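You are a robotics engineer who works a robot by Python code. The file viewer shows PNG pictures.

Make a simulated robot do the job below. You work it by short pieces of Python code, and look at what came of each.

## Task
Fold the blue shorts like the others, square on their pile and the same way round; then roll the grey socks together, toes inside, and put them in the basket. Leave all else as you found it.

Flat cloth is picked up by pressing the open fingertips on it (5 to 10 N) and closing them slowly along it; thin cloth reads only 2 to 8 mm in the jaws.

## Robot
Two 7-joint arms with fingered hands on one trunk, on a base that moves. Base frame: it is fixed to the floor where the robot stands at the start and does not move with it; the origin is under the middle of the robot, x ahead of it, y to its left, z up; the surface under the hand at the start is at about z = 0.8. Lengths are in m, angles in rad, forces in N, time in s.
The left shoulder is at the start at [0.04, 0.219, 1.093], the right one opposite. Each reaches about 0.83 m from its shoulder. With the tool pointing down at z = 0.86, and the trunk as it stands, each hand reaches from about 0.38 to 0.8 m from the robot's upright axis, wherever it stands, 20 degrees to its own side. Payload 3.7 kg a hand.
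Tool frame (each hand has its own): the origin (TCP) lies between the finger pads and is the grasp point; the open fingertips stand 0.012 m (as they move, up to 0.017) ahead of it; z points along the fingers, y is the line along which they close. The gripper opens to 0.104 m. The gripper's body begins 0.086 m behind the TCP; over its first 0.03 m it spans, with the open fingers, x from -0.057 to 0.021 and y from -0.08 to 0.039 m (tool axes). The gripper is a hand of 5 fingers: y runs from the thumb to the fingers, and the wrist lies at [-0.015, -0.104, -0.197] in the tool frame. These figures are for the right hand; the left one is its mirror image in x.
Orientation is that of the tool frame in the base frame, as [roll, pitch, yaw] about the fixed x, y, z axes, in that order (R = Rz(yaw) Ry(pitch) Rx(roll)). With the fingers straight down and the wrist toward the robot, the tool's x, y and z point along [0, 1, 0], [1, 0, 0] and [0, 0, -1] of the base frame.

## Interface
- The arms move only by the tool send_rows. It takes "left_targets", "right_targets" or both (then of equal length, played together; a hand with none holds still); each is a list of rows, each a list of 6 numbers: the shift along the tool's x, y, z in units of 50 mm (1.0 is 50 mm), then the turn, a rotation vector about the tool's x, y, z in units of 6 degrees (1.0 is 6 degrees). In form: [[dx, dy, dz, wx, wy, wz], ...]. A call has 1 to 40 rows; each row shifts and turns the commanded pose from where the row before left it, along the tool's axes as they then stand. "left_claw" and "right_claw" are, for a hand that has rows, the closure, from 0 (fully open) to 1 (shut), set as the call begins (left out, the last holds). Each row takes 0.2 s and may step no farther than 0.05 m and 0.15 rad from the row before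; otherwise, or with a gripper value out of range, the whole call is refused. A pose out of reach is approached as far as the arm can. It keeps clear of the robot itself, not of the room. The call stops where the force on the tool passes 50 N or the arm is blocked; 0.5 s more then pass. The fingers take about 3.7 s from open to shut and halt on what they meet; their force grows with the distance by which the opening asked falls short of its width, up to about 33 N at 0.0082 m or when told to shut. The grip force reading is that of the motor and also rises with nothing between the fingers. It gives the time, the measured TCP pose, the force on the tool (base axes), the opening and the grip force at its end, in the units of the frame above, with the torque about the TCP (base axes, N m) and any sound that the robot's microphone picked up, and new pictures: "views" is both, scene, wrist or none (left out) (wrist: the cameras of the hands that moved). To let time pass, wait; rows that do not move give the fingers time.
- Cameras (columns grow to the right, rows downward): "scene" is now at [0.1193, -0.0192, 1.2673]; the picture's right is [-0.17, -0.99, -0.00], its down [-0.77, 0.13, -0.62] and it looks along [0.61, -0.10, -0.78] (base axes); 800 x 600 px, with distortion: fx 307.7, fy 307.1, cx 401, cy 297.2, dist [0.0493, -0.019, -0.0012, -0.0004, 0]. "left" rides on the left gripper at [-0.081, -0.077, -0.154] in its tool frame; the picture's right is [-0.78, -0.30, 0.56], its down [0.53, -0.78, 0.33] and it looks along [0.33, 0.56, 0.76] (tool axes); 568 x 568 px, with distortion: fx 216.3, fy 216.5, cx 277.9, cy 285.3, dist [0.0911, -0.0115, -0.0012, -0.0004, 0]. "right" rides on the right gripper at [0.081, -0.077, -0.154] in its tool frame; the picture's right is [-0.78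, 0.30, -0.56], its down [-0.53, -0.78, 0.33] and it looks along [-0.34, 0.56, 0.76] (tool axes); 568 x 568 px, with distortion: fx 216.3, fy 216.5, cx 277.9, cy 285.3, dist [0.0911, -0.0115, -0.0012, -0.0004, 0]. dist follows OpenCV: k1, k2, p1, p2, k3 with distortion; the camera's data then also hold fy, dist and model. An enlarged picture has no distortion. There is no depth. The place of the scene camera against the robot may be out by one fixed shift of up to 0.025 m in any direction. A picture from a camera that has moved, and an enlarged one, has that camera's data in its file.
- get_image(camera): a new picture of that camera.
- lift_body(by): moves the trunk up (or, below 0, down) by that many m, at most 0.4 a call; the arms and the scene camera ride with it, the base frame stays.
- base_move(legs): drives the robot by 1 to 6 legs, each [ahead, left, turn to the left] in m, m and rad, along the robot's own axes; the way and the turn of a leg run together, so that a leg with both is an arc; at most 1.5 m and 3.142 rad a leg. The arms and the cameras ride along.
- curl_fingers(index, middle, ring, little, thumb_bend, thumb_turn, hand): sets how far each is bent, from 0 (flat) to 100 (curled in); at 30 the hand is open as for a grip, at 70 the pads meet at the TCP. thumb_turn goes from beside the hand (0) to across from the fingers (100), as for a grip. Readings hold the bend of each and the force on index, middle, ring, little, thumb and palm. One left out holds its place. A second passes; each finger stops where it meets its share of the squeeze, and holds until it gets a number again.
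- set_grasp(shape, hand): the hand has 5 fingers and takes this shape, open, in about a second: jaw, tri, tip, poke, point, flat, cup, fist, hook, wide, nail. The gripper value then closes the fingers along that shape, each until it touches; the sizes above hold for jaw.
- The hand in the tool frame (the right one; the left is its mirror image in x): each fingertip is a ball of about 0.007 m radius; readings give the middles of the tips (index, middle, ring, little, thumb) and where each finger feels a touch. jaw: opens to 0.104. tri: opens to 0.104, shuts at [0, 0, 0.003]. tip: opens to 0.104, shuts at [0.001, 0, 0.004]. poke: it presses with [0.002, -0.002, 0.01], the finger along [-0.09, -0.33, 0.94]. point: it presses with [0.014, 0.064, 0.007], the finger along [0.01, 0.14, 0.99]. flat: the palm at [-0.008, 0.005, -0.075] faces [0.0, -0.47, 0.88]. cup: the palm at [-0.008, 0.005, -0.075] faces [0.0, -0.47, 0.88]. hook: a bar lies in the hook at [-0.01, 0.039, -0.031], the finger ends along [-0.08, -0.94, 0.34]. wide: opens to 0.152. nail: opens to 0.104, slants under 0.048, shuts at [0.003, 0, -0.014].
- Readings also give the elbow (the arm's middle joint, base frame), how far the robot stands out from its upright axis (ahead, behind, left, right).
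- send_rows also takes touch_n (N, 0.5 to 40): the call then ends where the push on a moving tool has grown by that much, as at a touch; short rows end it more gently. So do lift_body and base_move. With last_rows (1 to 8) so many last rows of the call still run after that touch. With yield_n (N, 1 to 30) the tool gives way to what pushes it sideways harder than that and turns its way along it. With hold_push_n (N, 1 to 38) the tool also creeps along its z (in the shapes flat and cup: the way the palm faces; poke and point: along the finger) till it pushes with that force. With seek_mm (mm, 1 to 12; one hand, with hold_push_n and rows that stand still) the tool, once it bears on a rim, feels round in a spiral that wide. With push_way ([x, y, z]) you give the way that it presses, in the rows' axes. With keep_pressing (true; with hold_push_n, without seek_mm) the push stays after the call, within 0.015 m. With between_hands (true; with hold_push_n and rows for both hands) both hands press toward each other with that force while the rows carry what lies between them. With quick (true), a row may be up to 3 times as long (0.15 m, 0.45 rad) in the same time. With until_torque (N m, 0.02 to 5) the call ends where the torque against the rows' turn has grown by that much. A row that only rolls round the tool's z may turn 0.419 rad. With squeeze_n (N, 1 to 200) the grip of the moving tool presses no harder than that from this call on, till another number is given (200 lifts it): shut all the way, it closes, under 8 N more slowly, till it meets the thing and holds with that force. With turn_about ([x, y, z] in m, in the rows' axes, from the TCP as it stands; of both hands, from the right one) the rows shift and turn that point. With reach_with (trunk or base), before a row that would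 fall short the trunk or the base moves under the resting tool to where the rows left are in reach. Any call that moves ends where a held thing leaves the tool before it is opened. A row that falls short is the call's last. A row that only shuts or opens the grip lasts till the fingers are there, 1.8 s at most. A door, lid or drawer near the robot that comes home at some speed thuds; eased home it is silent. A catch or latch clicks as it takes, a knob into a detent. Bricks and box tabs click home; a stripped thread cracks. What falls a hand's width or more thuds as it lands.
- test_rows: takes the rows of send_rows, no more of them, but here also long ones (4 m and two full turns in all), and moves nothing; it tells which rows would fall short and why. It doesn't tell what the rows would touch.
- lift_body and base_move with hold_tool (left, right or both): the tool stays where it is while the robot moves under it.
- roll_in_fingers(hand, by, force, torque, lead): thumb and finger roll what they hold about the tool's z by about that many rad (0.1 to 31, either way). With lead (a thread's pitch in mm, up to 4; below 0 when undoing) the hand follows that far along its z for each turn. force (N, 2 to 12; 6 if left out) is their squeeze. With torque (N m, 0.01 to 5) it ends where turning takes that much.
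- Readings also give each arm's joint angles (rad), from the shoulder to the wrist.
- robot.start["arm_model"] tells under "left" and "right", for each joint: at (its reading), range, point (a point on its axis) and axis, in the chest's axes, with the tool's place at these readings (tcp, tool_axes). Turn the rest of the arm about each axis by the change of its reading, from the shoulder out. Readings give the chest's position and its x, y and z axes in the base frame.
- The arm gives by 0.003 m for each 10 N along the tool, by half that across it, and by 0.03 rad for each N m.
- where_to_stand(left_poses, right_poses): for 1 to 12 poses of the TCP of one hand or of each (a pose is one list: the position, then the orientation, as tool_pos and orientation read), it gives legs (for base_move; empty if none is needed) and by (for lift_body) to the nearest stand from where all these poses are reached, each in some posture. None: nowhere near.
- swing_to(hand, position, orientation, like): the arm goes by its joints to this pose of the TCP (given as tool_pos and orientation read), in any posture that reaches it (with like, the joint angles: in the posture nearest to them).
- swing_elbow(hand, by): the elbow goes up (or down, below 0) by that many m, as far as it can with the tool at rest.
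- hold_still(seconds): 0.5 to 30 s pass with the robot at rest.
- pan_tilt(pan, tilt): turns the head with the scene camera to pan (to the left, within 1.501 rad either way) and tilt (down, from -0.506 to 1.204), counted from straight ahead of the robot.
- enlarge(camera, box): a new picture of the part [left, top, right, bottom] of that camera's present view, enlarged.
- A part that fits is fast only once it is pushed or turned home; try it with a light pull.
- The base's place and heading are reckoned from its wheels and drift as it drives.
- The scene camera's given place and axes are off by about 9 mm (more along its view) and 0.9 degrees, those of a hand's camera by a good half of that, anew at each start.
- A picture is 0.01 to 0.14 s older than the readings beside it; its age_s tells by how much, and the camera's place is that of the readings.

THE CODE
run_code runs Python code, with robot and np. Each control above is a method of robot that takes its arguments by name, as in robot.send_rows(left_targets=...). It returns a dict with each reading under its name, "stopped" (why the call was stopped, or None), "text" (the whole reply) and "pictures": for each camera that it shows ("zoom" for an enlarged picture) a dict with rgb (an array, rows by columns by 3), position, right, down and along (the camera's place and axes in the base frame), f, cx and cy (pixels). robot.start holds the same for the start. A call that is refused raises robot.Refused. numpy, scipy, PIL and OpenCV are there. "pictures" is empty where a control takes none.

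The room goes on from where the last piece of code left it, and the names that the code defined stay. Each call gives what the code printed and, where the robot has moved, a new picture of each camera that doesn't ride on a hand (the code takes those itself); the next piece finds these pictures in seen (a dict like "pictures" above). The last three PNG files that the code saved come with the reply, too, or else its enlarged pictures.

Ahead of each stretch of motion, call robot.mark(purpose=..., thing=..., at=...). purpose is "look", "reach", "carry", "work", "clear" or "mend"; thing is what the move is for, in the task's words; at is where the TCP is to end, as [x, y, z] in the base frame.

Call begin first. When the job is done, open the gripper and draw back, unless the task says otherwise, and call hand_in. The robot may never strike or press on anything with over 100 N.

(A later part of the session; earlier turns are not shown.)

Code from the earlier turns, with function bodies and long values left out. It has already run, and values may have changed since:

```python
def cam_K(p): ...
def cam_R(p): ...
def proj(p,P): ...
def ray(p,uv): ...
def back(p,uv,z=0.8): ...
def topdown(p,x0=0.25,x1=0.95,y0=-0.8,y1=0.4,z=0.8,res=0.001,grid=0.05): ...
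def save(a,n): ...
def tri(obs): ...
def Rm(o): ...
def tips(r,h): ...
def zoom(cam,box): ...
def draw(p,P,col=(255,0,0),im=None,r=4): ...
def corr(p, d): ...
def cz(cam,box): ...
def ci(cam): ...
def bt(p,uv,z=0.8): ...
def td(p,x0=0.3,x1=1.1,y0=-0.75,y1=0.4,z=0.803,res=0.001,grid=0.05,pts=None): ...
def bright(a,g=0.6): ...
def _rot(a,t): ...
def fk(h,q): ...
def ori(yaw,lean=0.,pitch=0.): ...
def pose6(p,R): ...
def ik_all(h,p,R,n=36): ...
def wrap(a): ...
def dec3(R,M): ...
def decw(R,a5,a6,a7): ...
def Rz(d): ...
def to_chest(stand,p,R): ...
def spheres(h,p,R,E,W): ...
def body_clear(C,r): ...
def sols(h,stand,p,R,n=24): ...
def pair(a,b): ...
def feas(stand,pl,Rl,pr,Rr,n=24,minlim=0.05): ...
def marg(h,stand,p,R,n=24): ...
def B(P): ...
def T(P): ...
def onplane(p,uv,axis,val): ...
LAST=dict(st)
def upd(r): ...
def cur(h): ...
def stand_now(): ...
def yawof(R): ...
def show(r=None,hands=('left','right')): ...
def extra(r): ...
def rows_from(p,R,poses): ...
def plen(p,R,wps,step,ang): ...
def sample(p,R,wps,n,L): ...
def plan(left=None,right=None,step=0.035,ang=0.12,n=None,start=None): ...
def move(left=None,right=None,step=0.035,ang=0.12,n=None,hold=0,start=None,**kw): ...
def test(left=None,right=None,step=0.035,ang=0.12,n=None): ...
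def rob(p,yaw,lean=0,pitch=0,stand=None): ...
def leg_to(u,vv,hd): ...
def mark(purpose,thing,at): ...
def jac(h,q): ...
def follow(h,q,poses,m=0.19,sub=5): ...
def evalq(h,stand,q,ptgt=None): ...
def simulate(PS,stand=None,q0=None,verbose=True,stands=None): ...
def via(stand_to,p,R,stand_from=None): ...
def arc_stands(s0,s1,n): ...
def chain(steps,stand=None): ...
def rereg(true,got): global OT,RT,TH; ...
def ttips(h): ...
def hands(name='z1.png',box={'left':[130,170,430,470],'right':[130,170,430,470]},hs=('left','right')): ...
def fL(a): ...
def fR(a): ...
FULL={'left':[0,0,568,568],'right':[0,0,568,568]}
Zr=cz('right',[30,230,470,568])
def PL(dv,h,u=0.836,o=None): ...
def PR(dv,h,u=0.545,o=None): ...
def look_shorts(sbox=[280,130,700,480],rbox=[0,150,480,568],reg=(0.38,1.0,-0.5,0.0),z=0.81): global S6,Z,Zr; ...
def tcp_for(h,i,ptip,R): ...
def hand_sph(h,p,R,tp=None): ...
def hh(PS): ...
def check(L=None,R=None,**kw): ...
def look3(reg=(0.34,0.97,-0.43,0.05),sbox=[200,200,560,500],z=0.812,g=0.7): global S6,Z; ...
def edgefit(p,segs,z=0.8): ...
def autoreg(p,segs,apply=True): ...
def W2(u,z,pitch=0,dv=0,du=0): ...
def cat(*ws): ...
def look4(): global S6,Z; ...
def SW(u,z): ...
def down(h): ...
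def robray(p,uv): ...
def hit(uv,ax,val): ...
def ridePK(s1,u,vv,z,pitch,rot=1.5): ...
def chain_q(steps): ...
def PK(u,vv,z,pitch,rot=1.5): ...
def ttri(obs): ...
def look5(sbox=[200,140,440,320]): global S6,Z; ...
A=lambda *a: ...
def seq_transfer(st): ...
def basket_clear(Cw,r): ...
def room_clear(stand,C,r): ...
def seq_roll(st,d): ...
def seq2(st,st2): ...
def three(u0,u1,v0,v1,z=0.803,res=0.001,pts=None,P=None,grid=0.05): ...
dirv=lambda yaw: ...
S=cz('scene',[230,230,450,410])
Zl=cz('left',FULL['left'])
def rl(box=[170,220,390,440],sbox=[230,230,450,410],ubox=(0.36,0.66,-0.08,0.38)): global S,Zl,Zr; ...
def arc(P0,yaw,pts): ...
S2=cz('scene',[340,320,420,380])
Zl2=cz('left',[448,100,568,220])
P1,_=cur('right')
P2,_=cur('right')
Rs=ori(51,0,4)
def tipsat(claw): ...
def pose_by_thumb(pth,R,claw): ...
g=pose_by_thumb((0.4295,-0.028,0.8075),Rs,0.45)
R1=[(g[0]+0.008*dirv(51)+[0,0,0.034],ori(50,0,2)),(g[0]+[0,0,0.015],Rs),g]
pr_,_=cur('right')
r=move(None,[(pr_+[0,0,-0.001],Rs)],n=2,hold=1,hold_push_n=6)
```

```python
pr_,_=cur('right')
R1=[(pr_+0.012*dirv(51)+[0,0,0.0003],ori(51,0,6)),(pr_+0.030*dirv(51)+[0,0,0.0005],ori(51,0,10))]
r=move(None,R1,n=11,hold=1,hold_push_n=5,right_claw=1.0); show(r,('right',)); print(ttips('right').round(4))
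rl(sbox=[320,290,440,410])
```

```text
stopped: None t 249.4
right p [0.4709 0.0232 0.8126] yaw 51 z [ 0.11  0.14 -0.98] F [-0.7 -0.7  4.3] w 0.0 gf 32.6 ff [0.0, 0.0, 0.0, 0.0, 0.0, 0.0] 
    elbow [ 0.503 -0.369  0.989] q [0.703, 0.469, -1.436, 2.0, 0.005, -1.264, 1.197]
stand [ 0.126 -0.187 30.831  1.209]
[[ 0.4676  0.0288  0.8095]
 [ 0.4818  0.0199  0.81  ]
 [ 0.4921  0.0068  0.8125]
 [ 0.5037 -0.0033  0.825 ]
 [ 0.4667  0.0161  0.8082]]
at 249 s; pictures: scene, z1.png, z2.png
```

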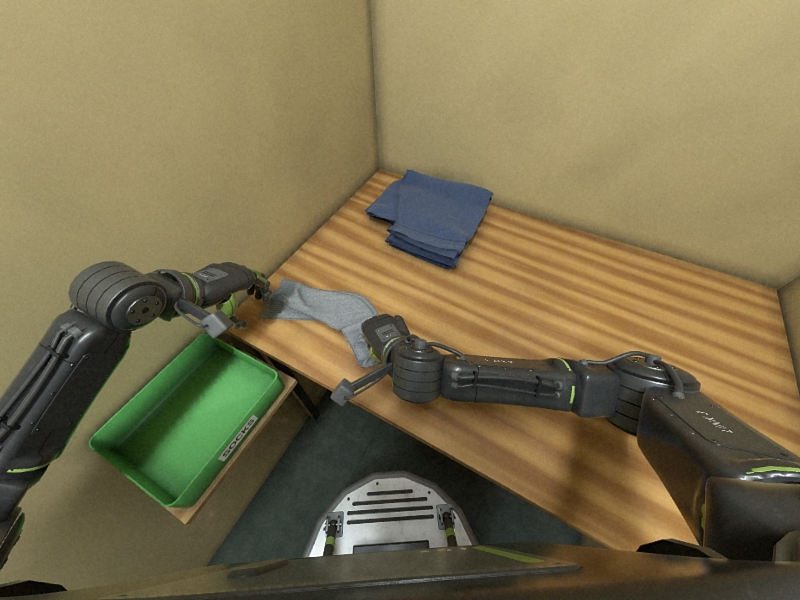

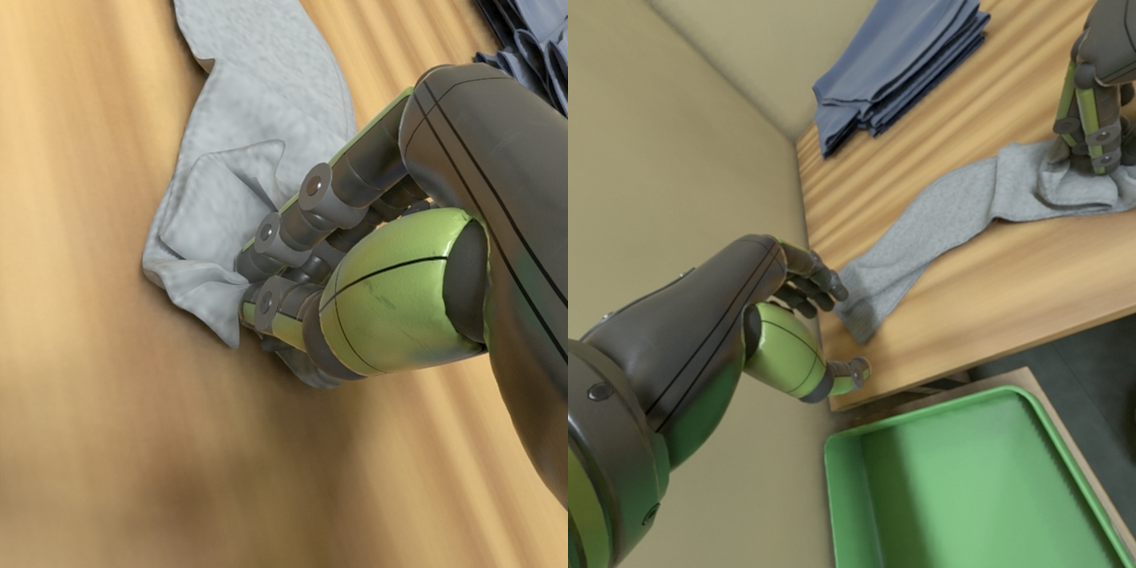

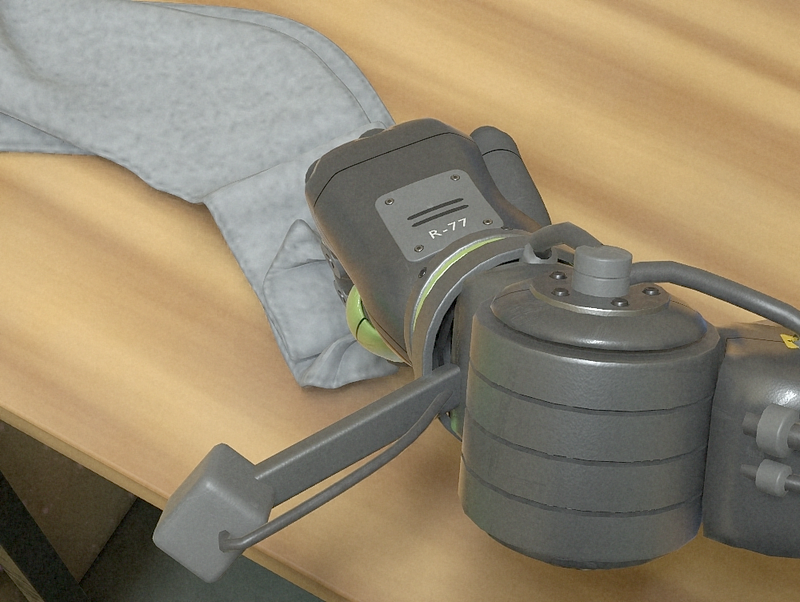

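```python
P0,_=cur('right')
R1=arc(P0,54,[(0.010,0.020,6),(0.027,0.036,-3),(0.050,0.031,-12),(0.063,0.016,-17)])
check(None,R1,step=0.012)
mark('work','grey socks',R1[-1][0])
r=move(None,R1,step=0.012); show(r,('right',)); print(ttips('right').round(4))
def rl2(sbox,ub,lbox=[420,90,568,238],z=0.808):
    global Zr,S,Zl
    Zr=cz('right',[170,220,390,440]); Zl=cz('left',lbox); S=cz('scene',sbox)
    save(np.hstack([bright(Zr['rgb'],0.75),bright(Zl['rgb'],0.75)]),'z1.png'); save(bright(S['rgb'],0.7),'z2.png')
    save(three(*ub,res=0.0004,P=[S,Zr,Zl],grid=0.02,z=z,pts=ttips('right')),'z3.png')
rl2([310,290,430,380],(0.42,0.62,-0.04,0.16))
```

```text
sim left  room 0.050 body 0.167 lim 0.72 err 0.000 E [0.001 0.24  0.981] q [ 0.23  0.74 -0.27  2.11  0.7  -1.29  0.11]
  sim right room 0.120 body 0.100 lim 0.62 err 0.000 E [ 0.524 -0.261  1.042] q [ 0.99  0.22 -1.31  1.5   0.75 -1.38  0.8 ]
  sim pair 0.065
  hands min 0.059 end 0.066 rows 8
stopped: None t 251.4
right p [0.5076 0.0742 0.827 ] yaw 54 z [-0.17 -0.24 -0.96] F [-0.3  0.2  0.8] w 0.0 gf 33.3 ff [0.1, 0.0, 0.0, 0.1, 0.0, 0.0] 
    elbow [ 0.526 -0.262  1.039] q [0.983, 0.204, -1.309, 1.504, 0.735, -1.4, 0.813]
stand [ 0.126 -0.187 30.831  1.208]
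[[0.5021 0.0788 0.8223]
 [0.5172 0.0683 0.8208]
 [0.5294 0.0587 0.8268]
 [0.5447 0.0537 0.8383]
 [0.5046 0.0673 0.8266]]
at 251 s; pictures: scene, z1.png, z2.png, z3.png
```

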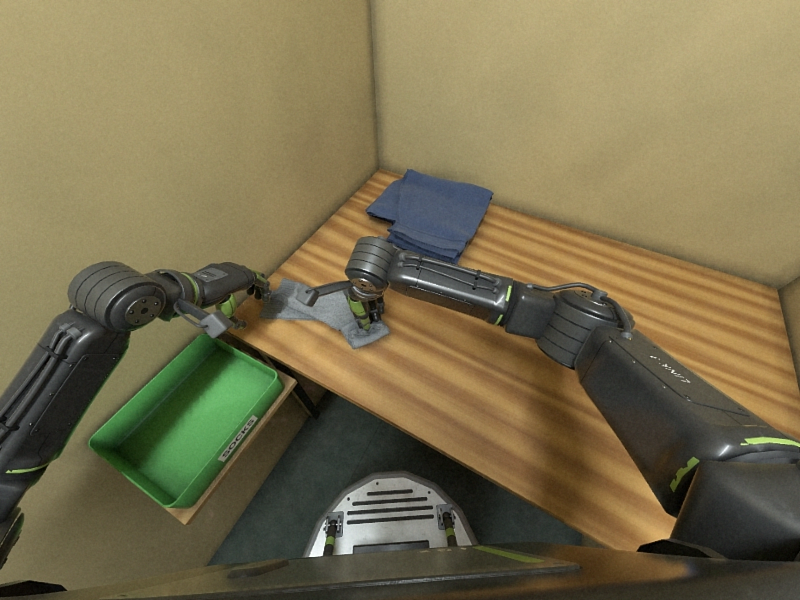

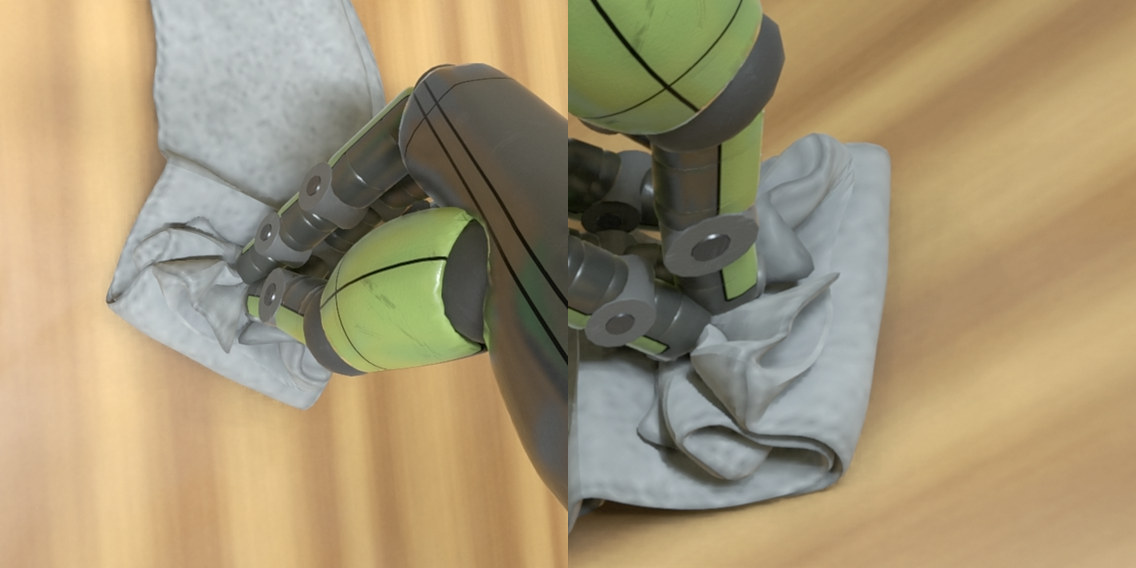

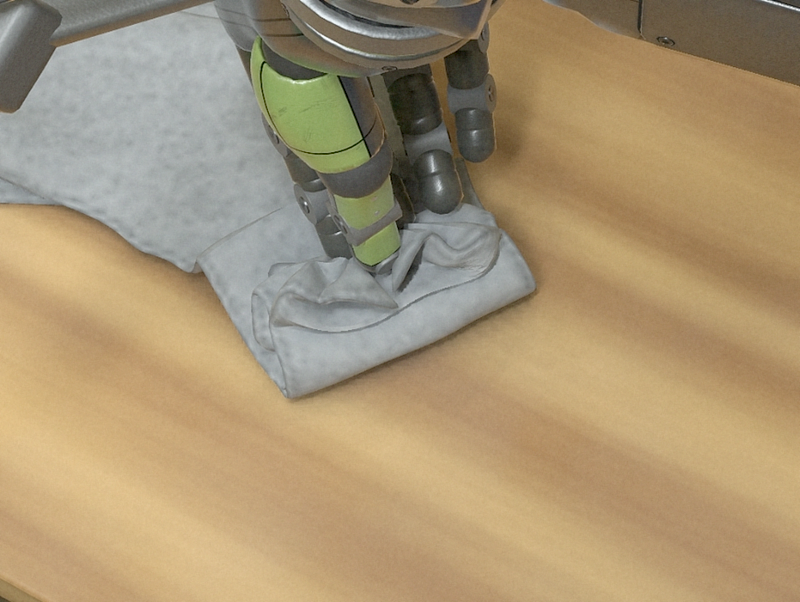

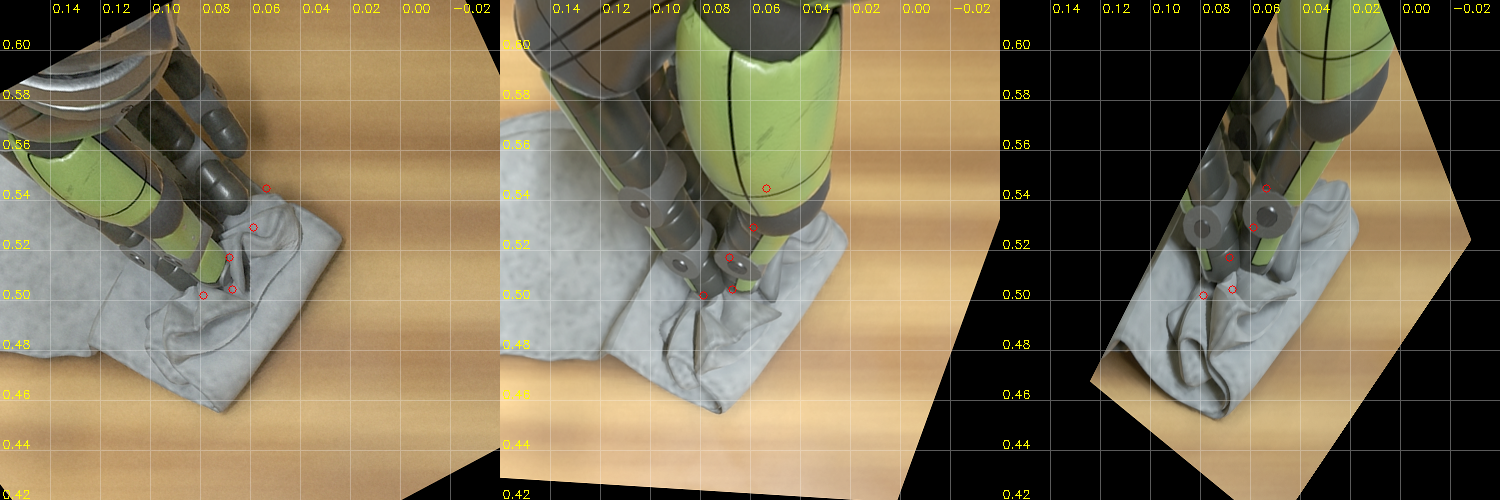

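```python
P1,_=cur('right')
R1=[(P1+0.012*dirv(58)+[0,0,0.002],ori(57,0,-18)),(P1+0.022*dirv(58)+[0,0,-0.001],ori(58,0,-17))]
r=move(None,R1,n=3); P2,_=cur('right'); print(P2, LAST['right_force'])
R1=[(P2+0.005*dirv(58)+[0,0,-0.002],ori(58,0,-10)),(P2+0.012*dirv(58)+[0,0,-0.004],ori(58,0,0))]
r=move(None,R1,n=6,right_claw=0.74); show(r,('right',)); print(ttips('right').round(4))
rl2([310,285,430,375],(0.42,0.62,-0.02,0.18),lbox=[400,70,568,238])
```

```text
[0.5201 0.0927 0.8263] [-0.5, -0.2, 0.9]
stopped: None t 254.1
right p [0.5259 0.1025 0.8225] yaw 58 z [-0. -0. -1.] F [ 0.1 -0.7  0.7] w 0.027 gf 0.1 ff [0.1, 0.0, 0.0, 0.0, 0.1, 0.0] 
    elbow [ 0.521 -0.286  1.021] q [0.908, 0.267, -1.325, 1.581, 0.475, -1.147, 0.834]
stand [ 0.126 -0.187 30.831  1.208]
[[0.532  0.1236 0.819 ]
 [0.5466 0.1145 0.8187]
 [0.5605 0.1053 0.8219]
 [0.5732 0.1    0.8353]
 [0.5148 0.0851 0.8195]]
at 254 s; pictures: scene, z1.png, z2.png, z3.png
```

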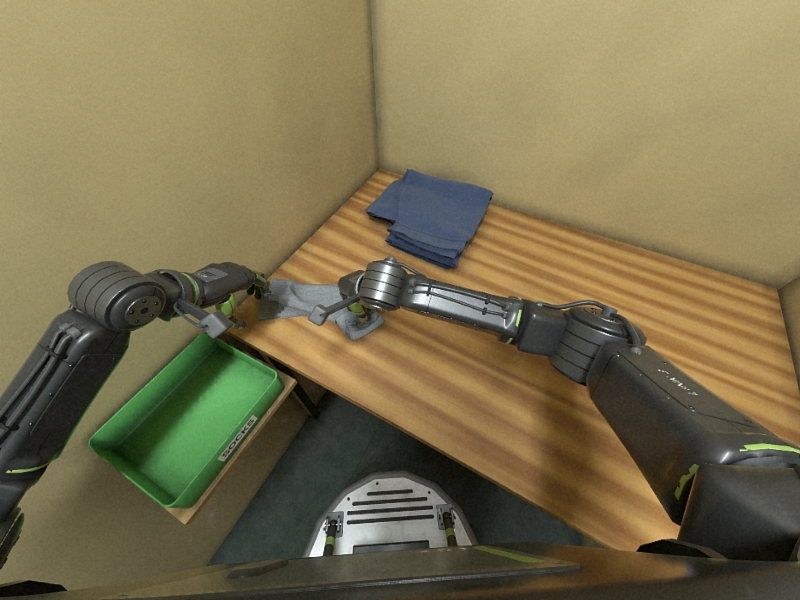

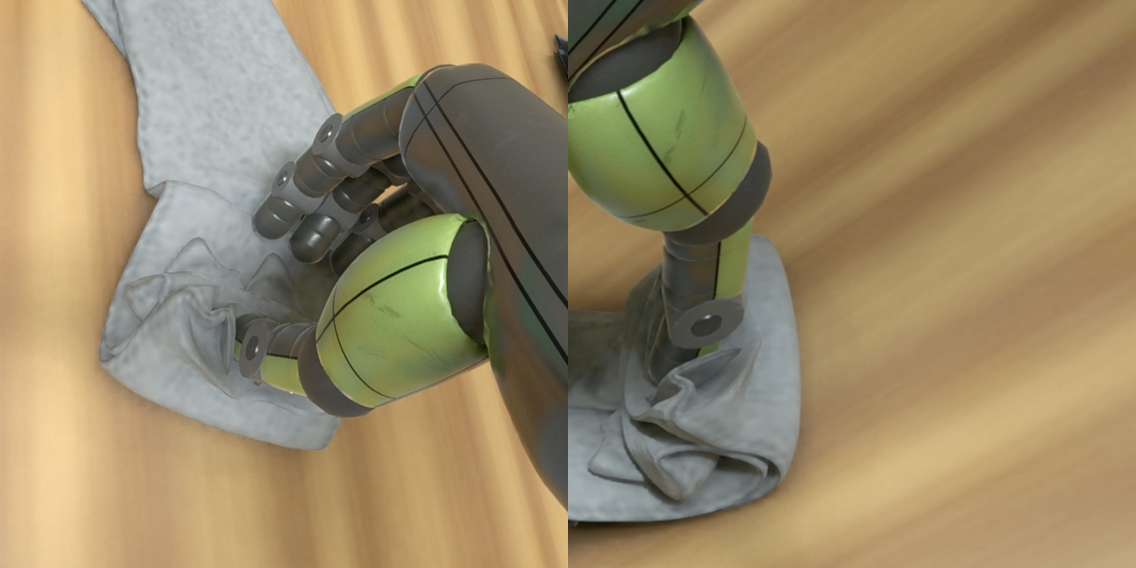

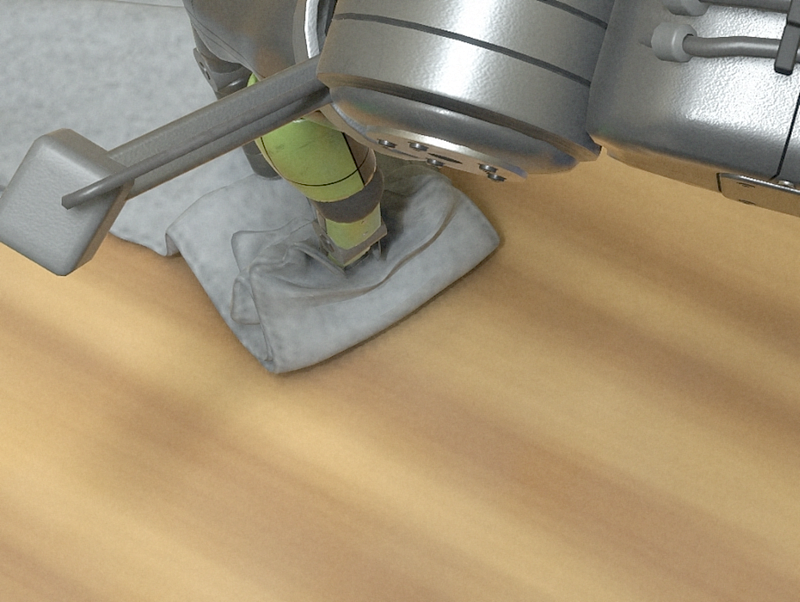

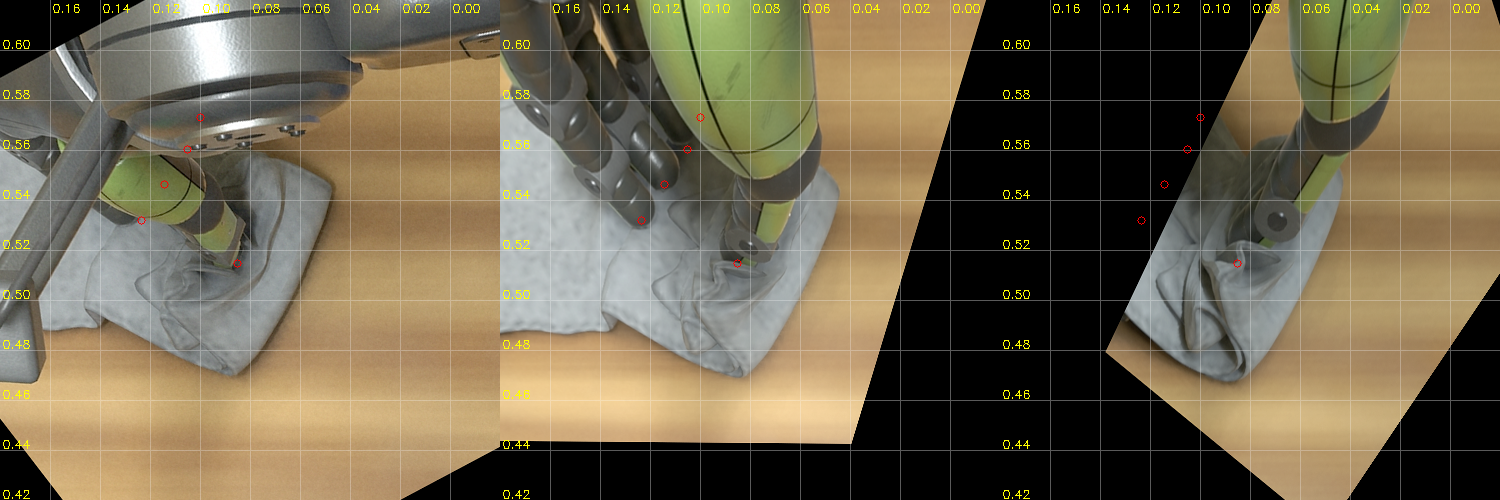

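```python
P2,_=cur('right')
R1=[(P2+[0,0,0.010],ori(58,0,-3)),(P2+[0,0,0.022]-0.002*dirv(60),ori(60,0,-2)),(P2+[0,0,0.027]-0.02*dirv(62),ori(62,0,5))]
r=move(None,R1,n=6,right_claw=0.68); show(r,('right',)); print(ttips('right').round(4))
rl2([300,280,420,370],(0.42,0.62,0.0,0.20),lbox=[400,70,568,238])
```

```text
stopped: None t 255.7
right p [0.5168 0.0849 0.8484] yaw 62 z [ 0.04  0.08 -1.  ] F [ 0.5 -0.6 -0.4] w 0.0338 gf 0.2 ff [0.0, 0.1, 0.0, 0.0, 0.0, 0.1] 
    elbow [ 0.53  -0.318  1.024] q [0.895, 0.37, -1.328, 1.766, 0.421, -1.126, 0.85]
stand [ 0.126 -0.187 30.831  1.209]
[[0.5224 0.1093 0.8466]
 [0.5385 0.1016 0.8465]
 [0.5528 0.0928 0.8496]
 [0.5654 0.087  0.8636]
 [0.5057 0.0632 0.8437]]
at 256 s; pictures: scene, z1.png, z2.png, z3.png
```

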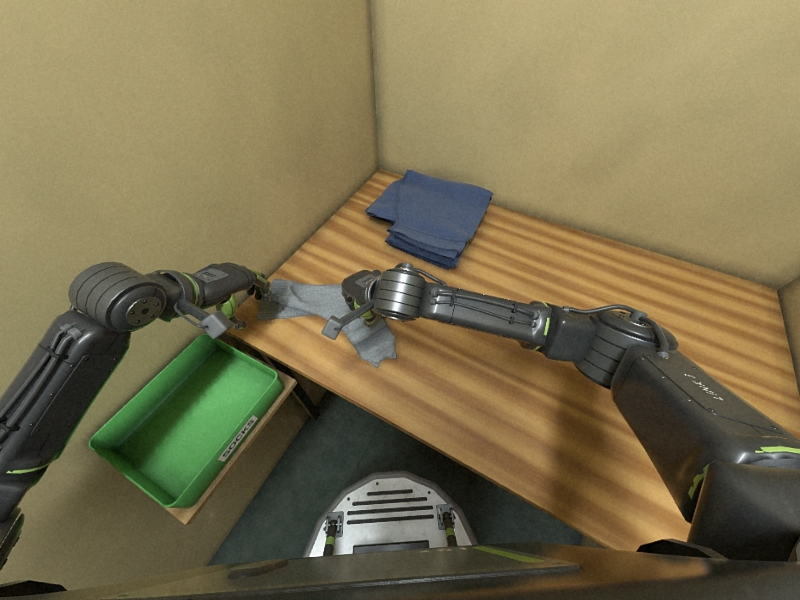

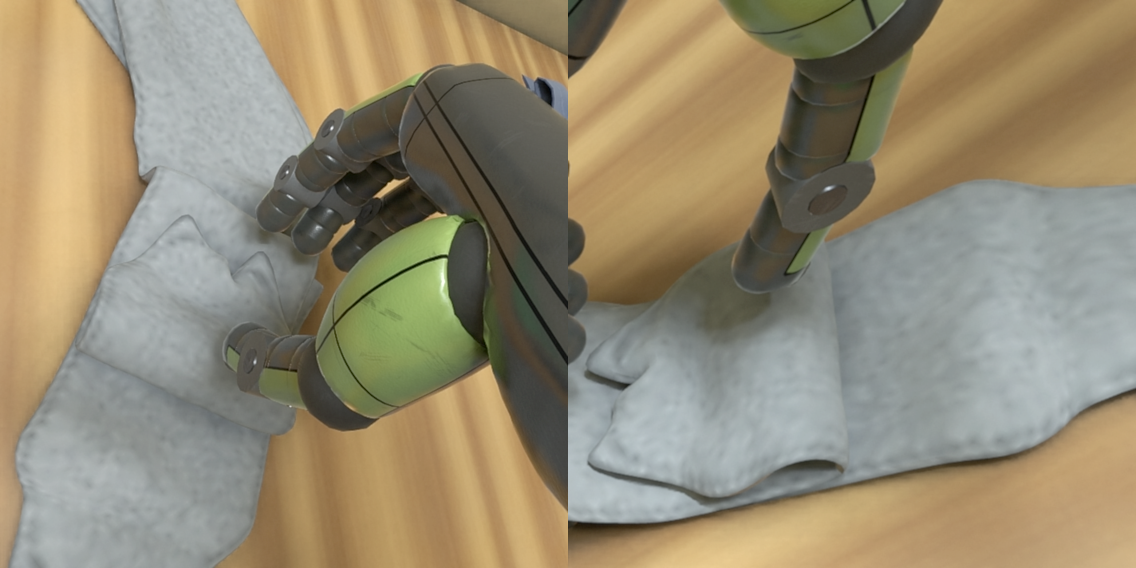

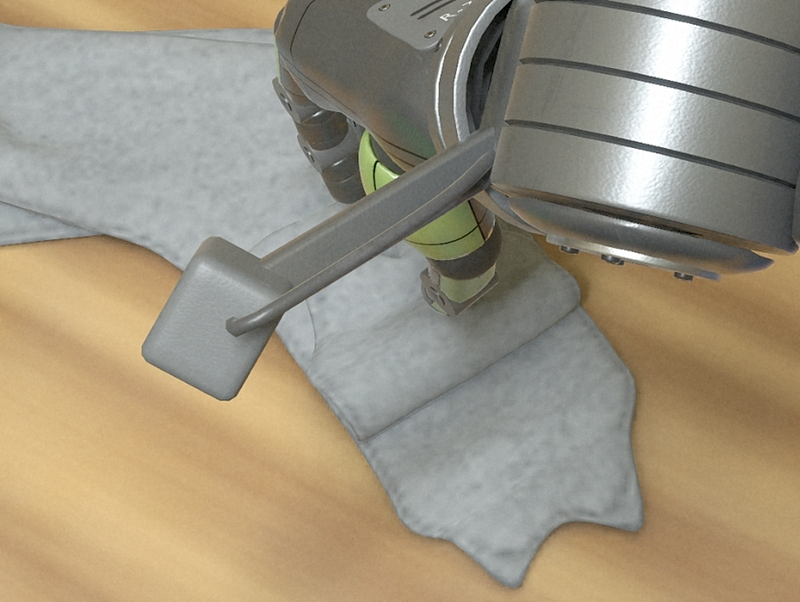

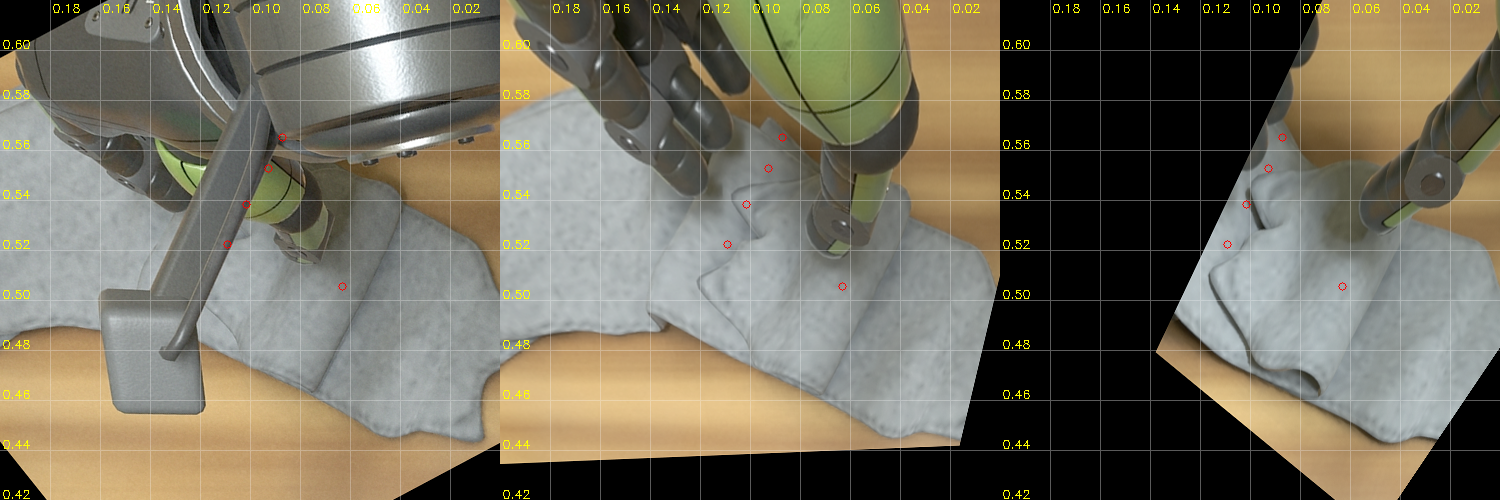

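```python
Zr=cz('right',FULL['right']); S=cz('scene',[240,260,420,395])
save(three(0.40,0.62,-0.04,0.36,res=0.0006,P=[S,Zr],grid=0.02,z=0.804),'z3.png')
S2=cz('scene',[300,280,420,370]); print(bt(S2,(555,525),0.803),bt(S2,(517,588),0.803),bt(S2,(641,528),0.803),bt(S2,(360,440),0.806),bt(S2,(580,303),0.806))
```

```text
[[0.4692 0.0083 0.803 ]] [[0.446  0.0082 0.803 ]] [[ 0.4807 -0.0155  0.803 ]] [[0.4642 0.0756 0.806 ]] [[0.5401 0.0392 0.806 ]]
at 256 s; pictures: z3.png
```

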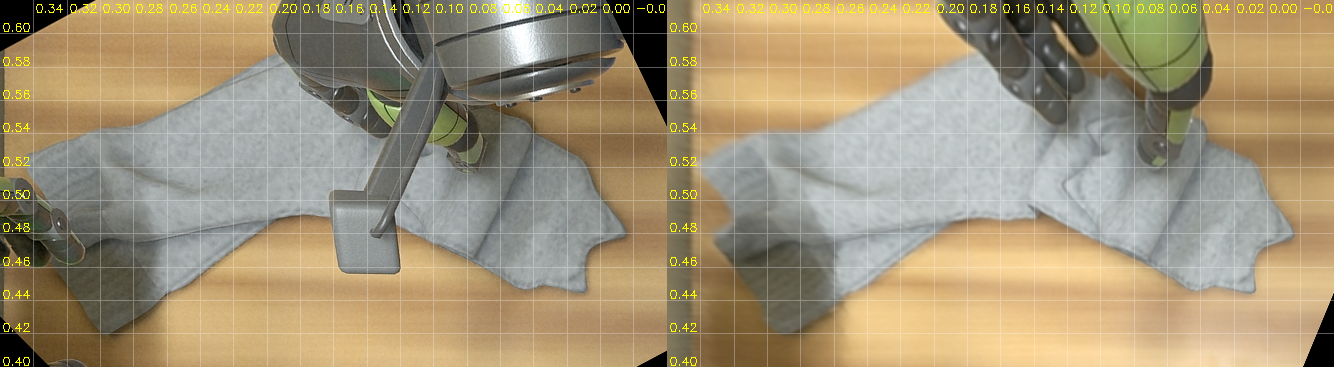

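```python
Rs=ori(58,0,2)
g=pose_by_thumb((0.4635,-0.003,0.8065),Rs,0.68); print(g[0])
R1=[(g[0]+0.02*dirv(58)+[0,0,0.032],ori(60,0,4)),(g[0]+[0,0,0.014],Rs),g]
mark('mend','grey socks',g[0]+0.016*dirv(58))
r=move(None,R1,step=0.018); print(r['stopped'],ttips('right').round(4))
pr_,_=cur('right')
r=move(None,[(pr_+[0,0,-0.001],Rs)],n=2,hold_push_n=6); print(ttips('right').round(4))
pr_,_=cur('right')
R1=[(pr_+0.006*dirv(58)+[0,0,-0.0005],ori(58,0,4)),(pr_+0.016*dirv(58)+[0,0,-0.001],ori(58,0,7))]
r=move(None,R1,n=7,hold=1,hold_push_n=6,right_claw=1.0); show(r,('right',)); print(ttips('right').round(4))
rl2([300,280,420,370],(0.42,0.62,-0.04,0.16),lbox=[420,100,568,248])
```

```text
[0.4762 0.0174 0.8103]
None [[ 0.4831  0.0408  0.8081]
 [ 0.4987  0.0321  0.808 ]
 [ 0.5125  0.0224  0.8112]
 [ 0.525   0.0166  0.8251]
 [ 0.4633 -0.0041  0.808 ]]
[[ 0.4829  0.0411  0.8073]
 [ 0.4981  0.0323  0.8072]
 [ 0.5126  0.0236  0.81  ]
 [ 0.5252  0.0177  0.8239]
 [ 0.4636 -0.003   0.8066]]
stopped: None t 260.3
right p [0.4846 0.031  0.8109] yaw 58 z [ 0.07  0.1  -0.99] F [-0.5 -1.1  3.3] w 0.0 gf 32.7 ff [0.0, 0.1, 0.0, 0.0, 0.8, 0.1] 
    elbow [ 0.511 -0.368  0.996] q [0.733, 0.478, -1.375, 1.939, 0.178, -1.159, 1.012]
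stand [ 0.126 -0.187 30.831  1.208]
[[0.4823 0.0381 0.8058]
 [0.4965 0.0267 0.8063]
 [0.5083 0.0173 0.8105]
 [0.522  0.0086 0.8233]
 [0.4814 0.0243 0.8056]]
at 260 s; pictures: scene, z1.png, z2.png, z3.png
```

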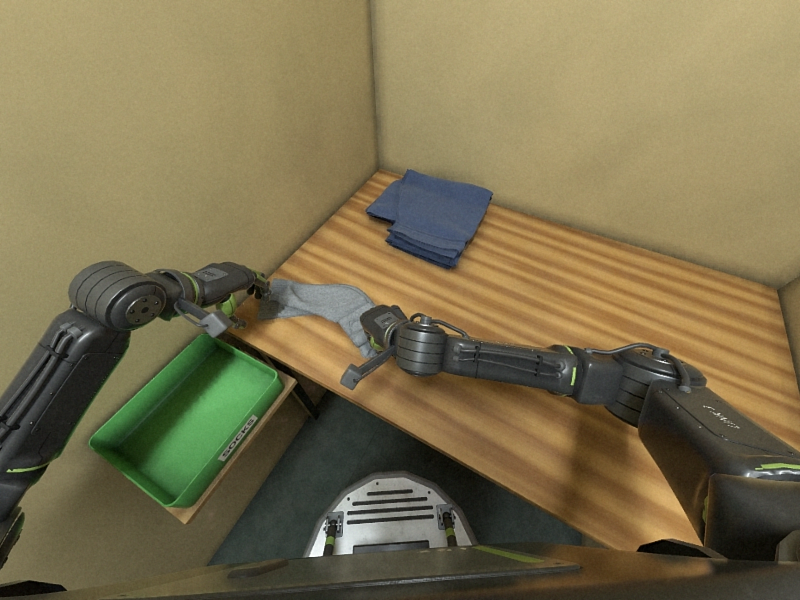

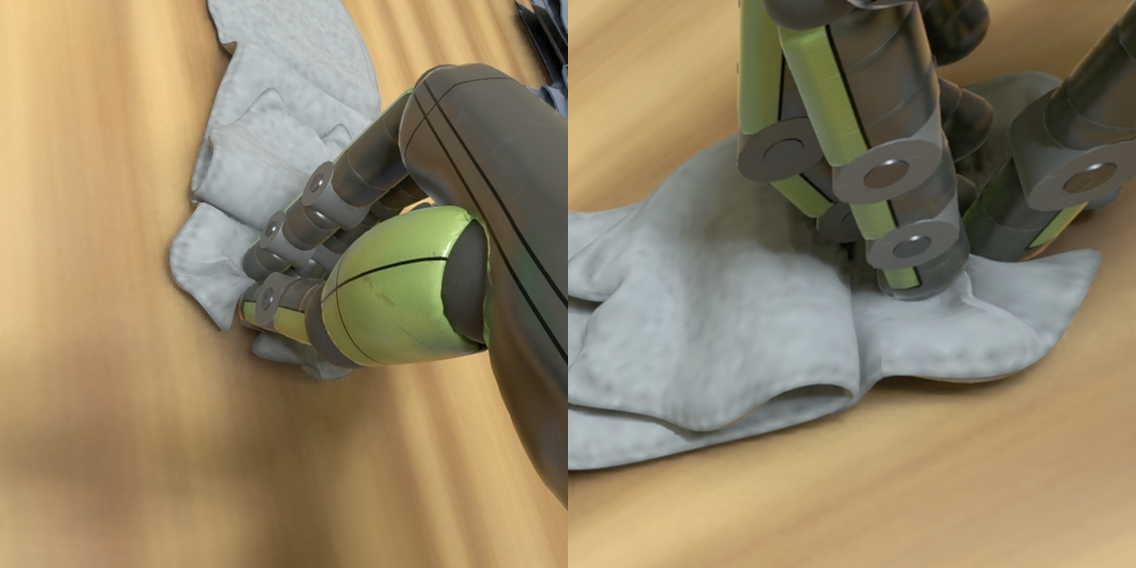

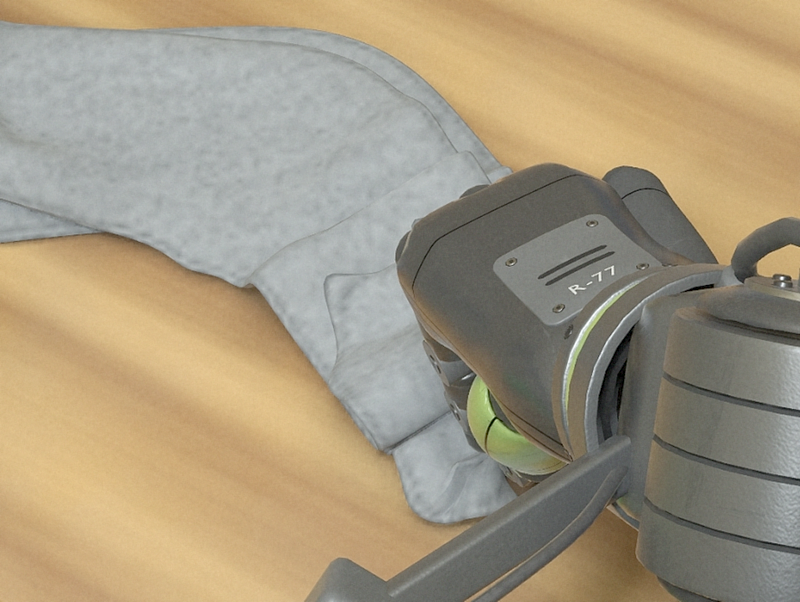

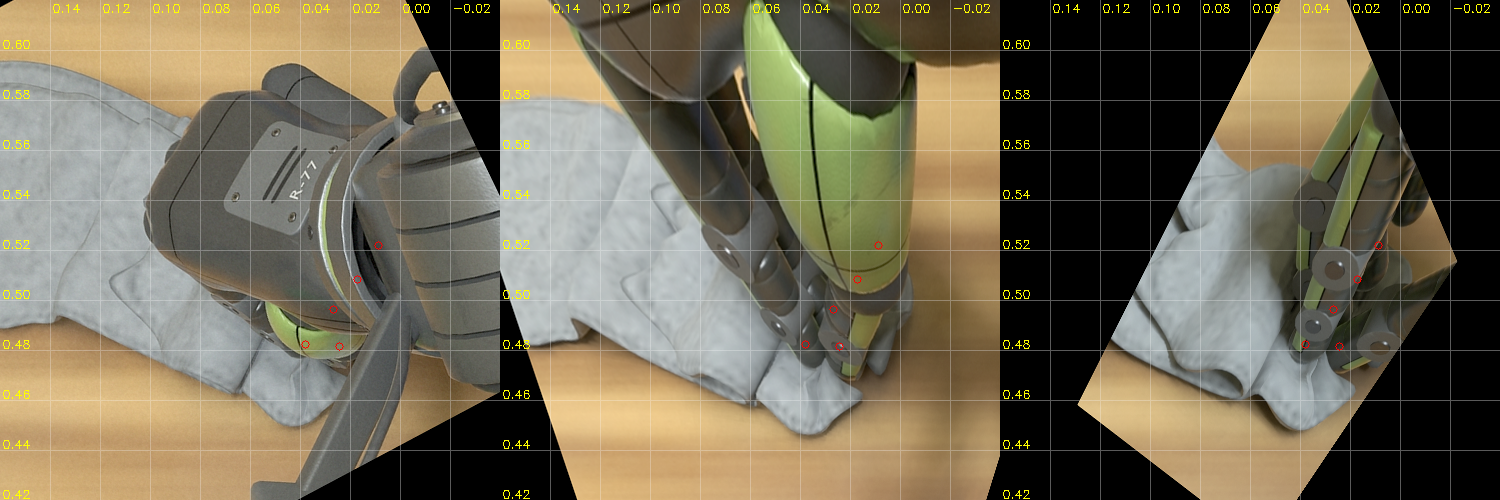

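```python
P0,_=cur('right')
def arc2(P0,hd,pts): return [(P0+x*dirv(hd)+[0,0,h],ori(y,0,p)) for x,h,y,p in pts]
R1=arc2(P0,70,[(0.012,0.028,60,5),(0.038,0.050,64,0),(0.070,0.054,70,-6),(0.102,0.042,75,-10),(0.124,0.020,79,-12)])
check(None,R1,step=0.015)
mark('work','grey socks',R1[-1][0])
r=move(None,R1,step=0.015); show(r,('right',)); print(ttips('right').round(4))
rl2([290,270,410,360],(0.44,0.64,0.02,0.22),lbox=[380,60,568,248])
```

```text
sim left  room 0.050 body 0.167 lim 0.72 err 0.000 E [0.002 0.24  0.98 ] q [ 0.23  0.74 -0.27  2.11  0.7  -1.29  0.12]
  sim right room 0.126 body 0.089 lim 0.46 err 0.000 E [ 0.514 -0.208  1.066] q [ 1.09  0.06 -1.35  1.14  0.97 -1.11  0.22]
  sim pair 0.066
  hands min 0.064 end 0.075 rows 11
stopped: None t 262.8
right p [0.5269 0.1485 0.8302] yaw 79 z [-0.04 -0.2  -0.98] F [-0.2  0.1  0.4] w 0.0 gf 33.0 ff [0.0, 0.0, 0.1, 0.0, 0.0, 0.0] 
    elbow [ 0.516 -0.21   1.062] q [1.075, 0.049, -1.326, 1.157, 0.929, -1.126, 0.236]
stand [ 0.126 -0.187 30.831  1.208]
[[0.5212 0.1535 0.8246]
 [0.5382 0.1485 0.8251]
 [0.5539 0.144  0.8296]
 [0.5706 0.1447 0.8417]
 [0.5259 0.1426 0.8286]]
at 263 s; pictures: scene, z1.png, z2.png, z3.png
```

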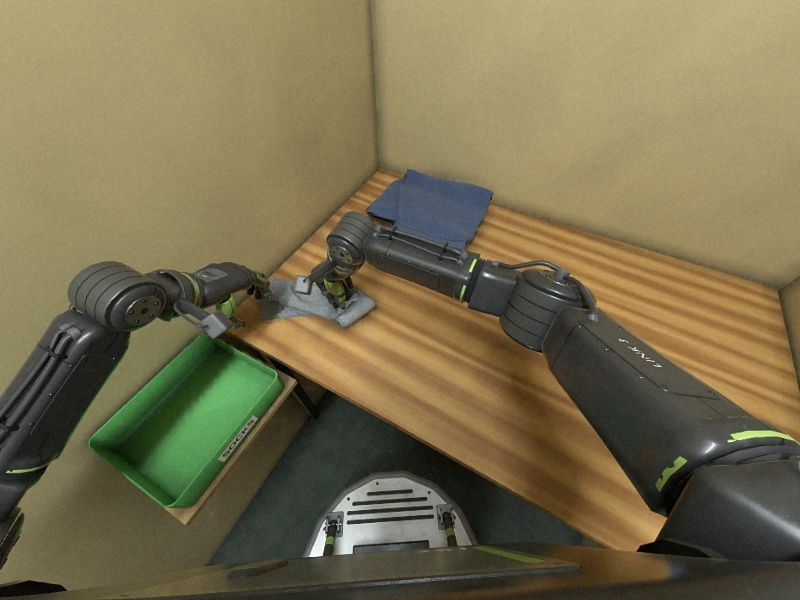

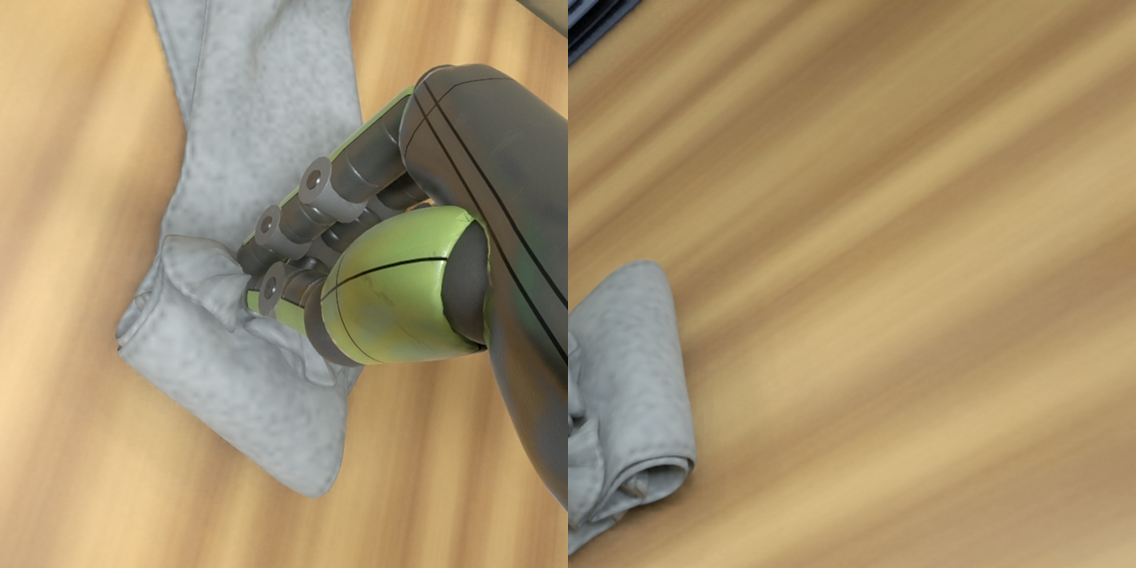

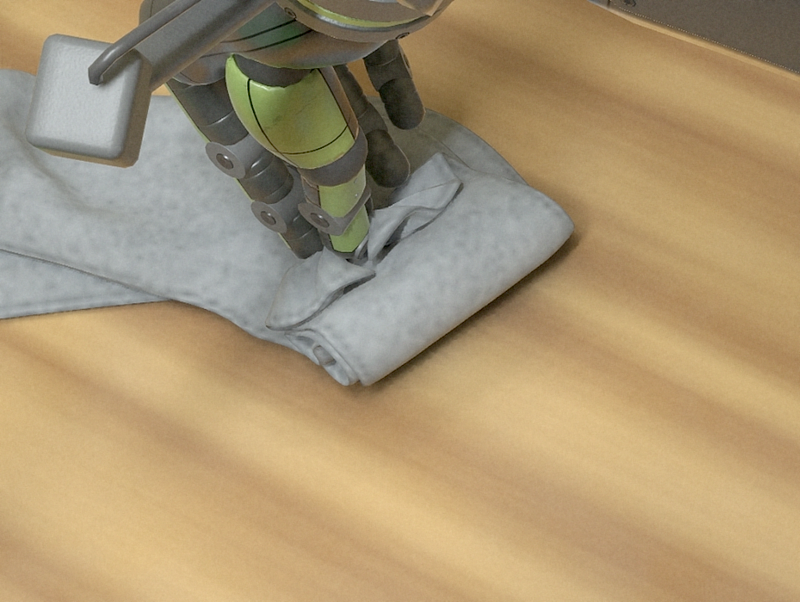

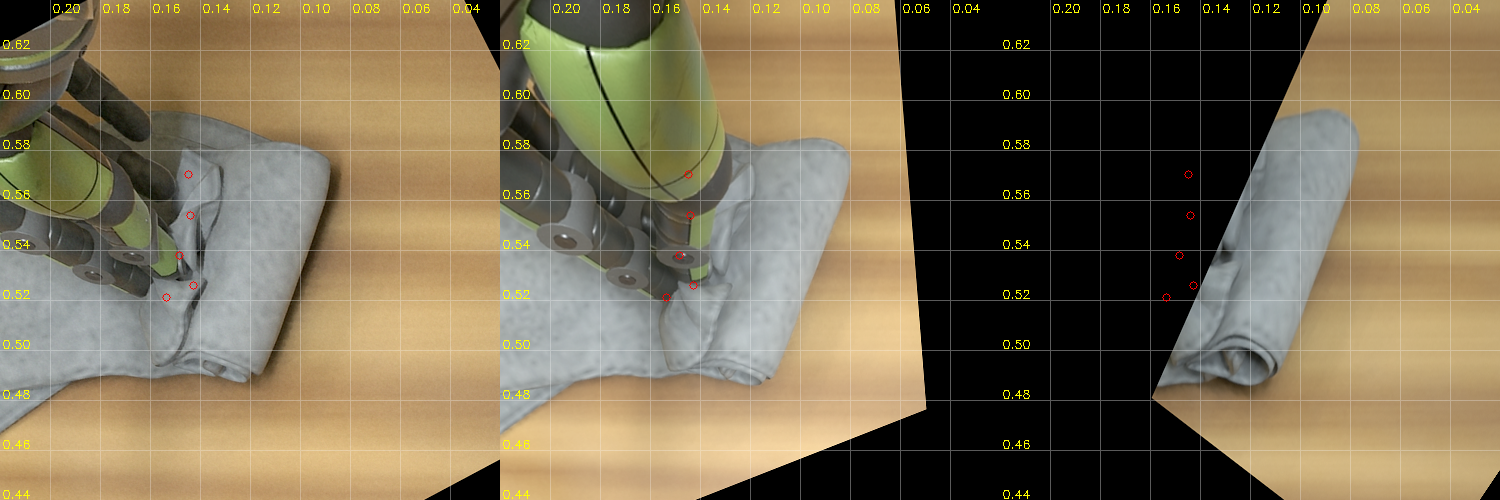

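```python
P1,_=cur('right')
R1=[(P1+0.018*dirv(90)+[0,0,-0.001],ori(84,0,-10)),(P1+0.032*dirv(92)+[0,0,-0.009],ori(88,0,-6))]
check(None,R1,step=0.01)
mark('work','grey socks',R1[-1][0])
r=move(None,R1,step=0.01); P2,_=cur('right'); print(P2, LAST['right_force'])
R1=[(P2+0.006*dirv(95)+[0,0,-0.001],ori(88,0,0)),(P2+0.016*dirv(95)+[0,0,-0.001],ori(88,0,6))]
r=move(None,R1,n=6,right_claw=0.72); show(r,('right',)); print(ttips('right').round(4))
rl2([280,265,400,355],(0.44,0.64,0.06,0.26),lbox=[380,60,568,248])
```

```text
sim left  room 0.050 body 0.167 lim 0.72 err 0.000 E [0.001 0.24  0.98 ] q [ 0.23  0.74 -0.26  2.12  0.7  -1.29  0.12]
  sim right room 0.127 body 0.079 lim 0.40 err 0.000 E [ 0.499 -0.193  1.058] q [ 1.06 -0.   -1.3   1.    1.03 -0.96 -0.05]
  sim pair 0.076
  hands min 0.067 end 0.067 rows 4
[0.5264 0.1794 0.8211] [0.4, -0.4, 0.8]
stopped: None t 265.7
right p [0.5247 0.1948 0.8207] yaw 88 z [ 0.    0.1  -0.99] F [ 0.2 -1.6  0.2] w 0.0315 gf 0.0 ff [0.1, 0.0, 0.0, 0.0, 0.1, 0.1] 
    elbow [ 0.507 -0.224  1.037] q [0.984, 0.07, -1.293, 1.131, 0.951, -0.756, -0.003]
stand [ 0.126 -0.187 30.831  1.208]
[[0.5191 0.2163 0.8193]
 [0.5363 0.2165 0.8193]
 [0.5537 0.2157 0.8226]
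 [0.5691 0.2162 0.8358]
 [0.5243 0.1721 0.8153]]
at 266 s; pictures: scene, z1.png, z2.png, z3.png
```

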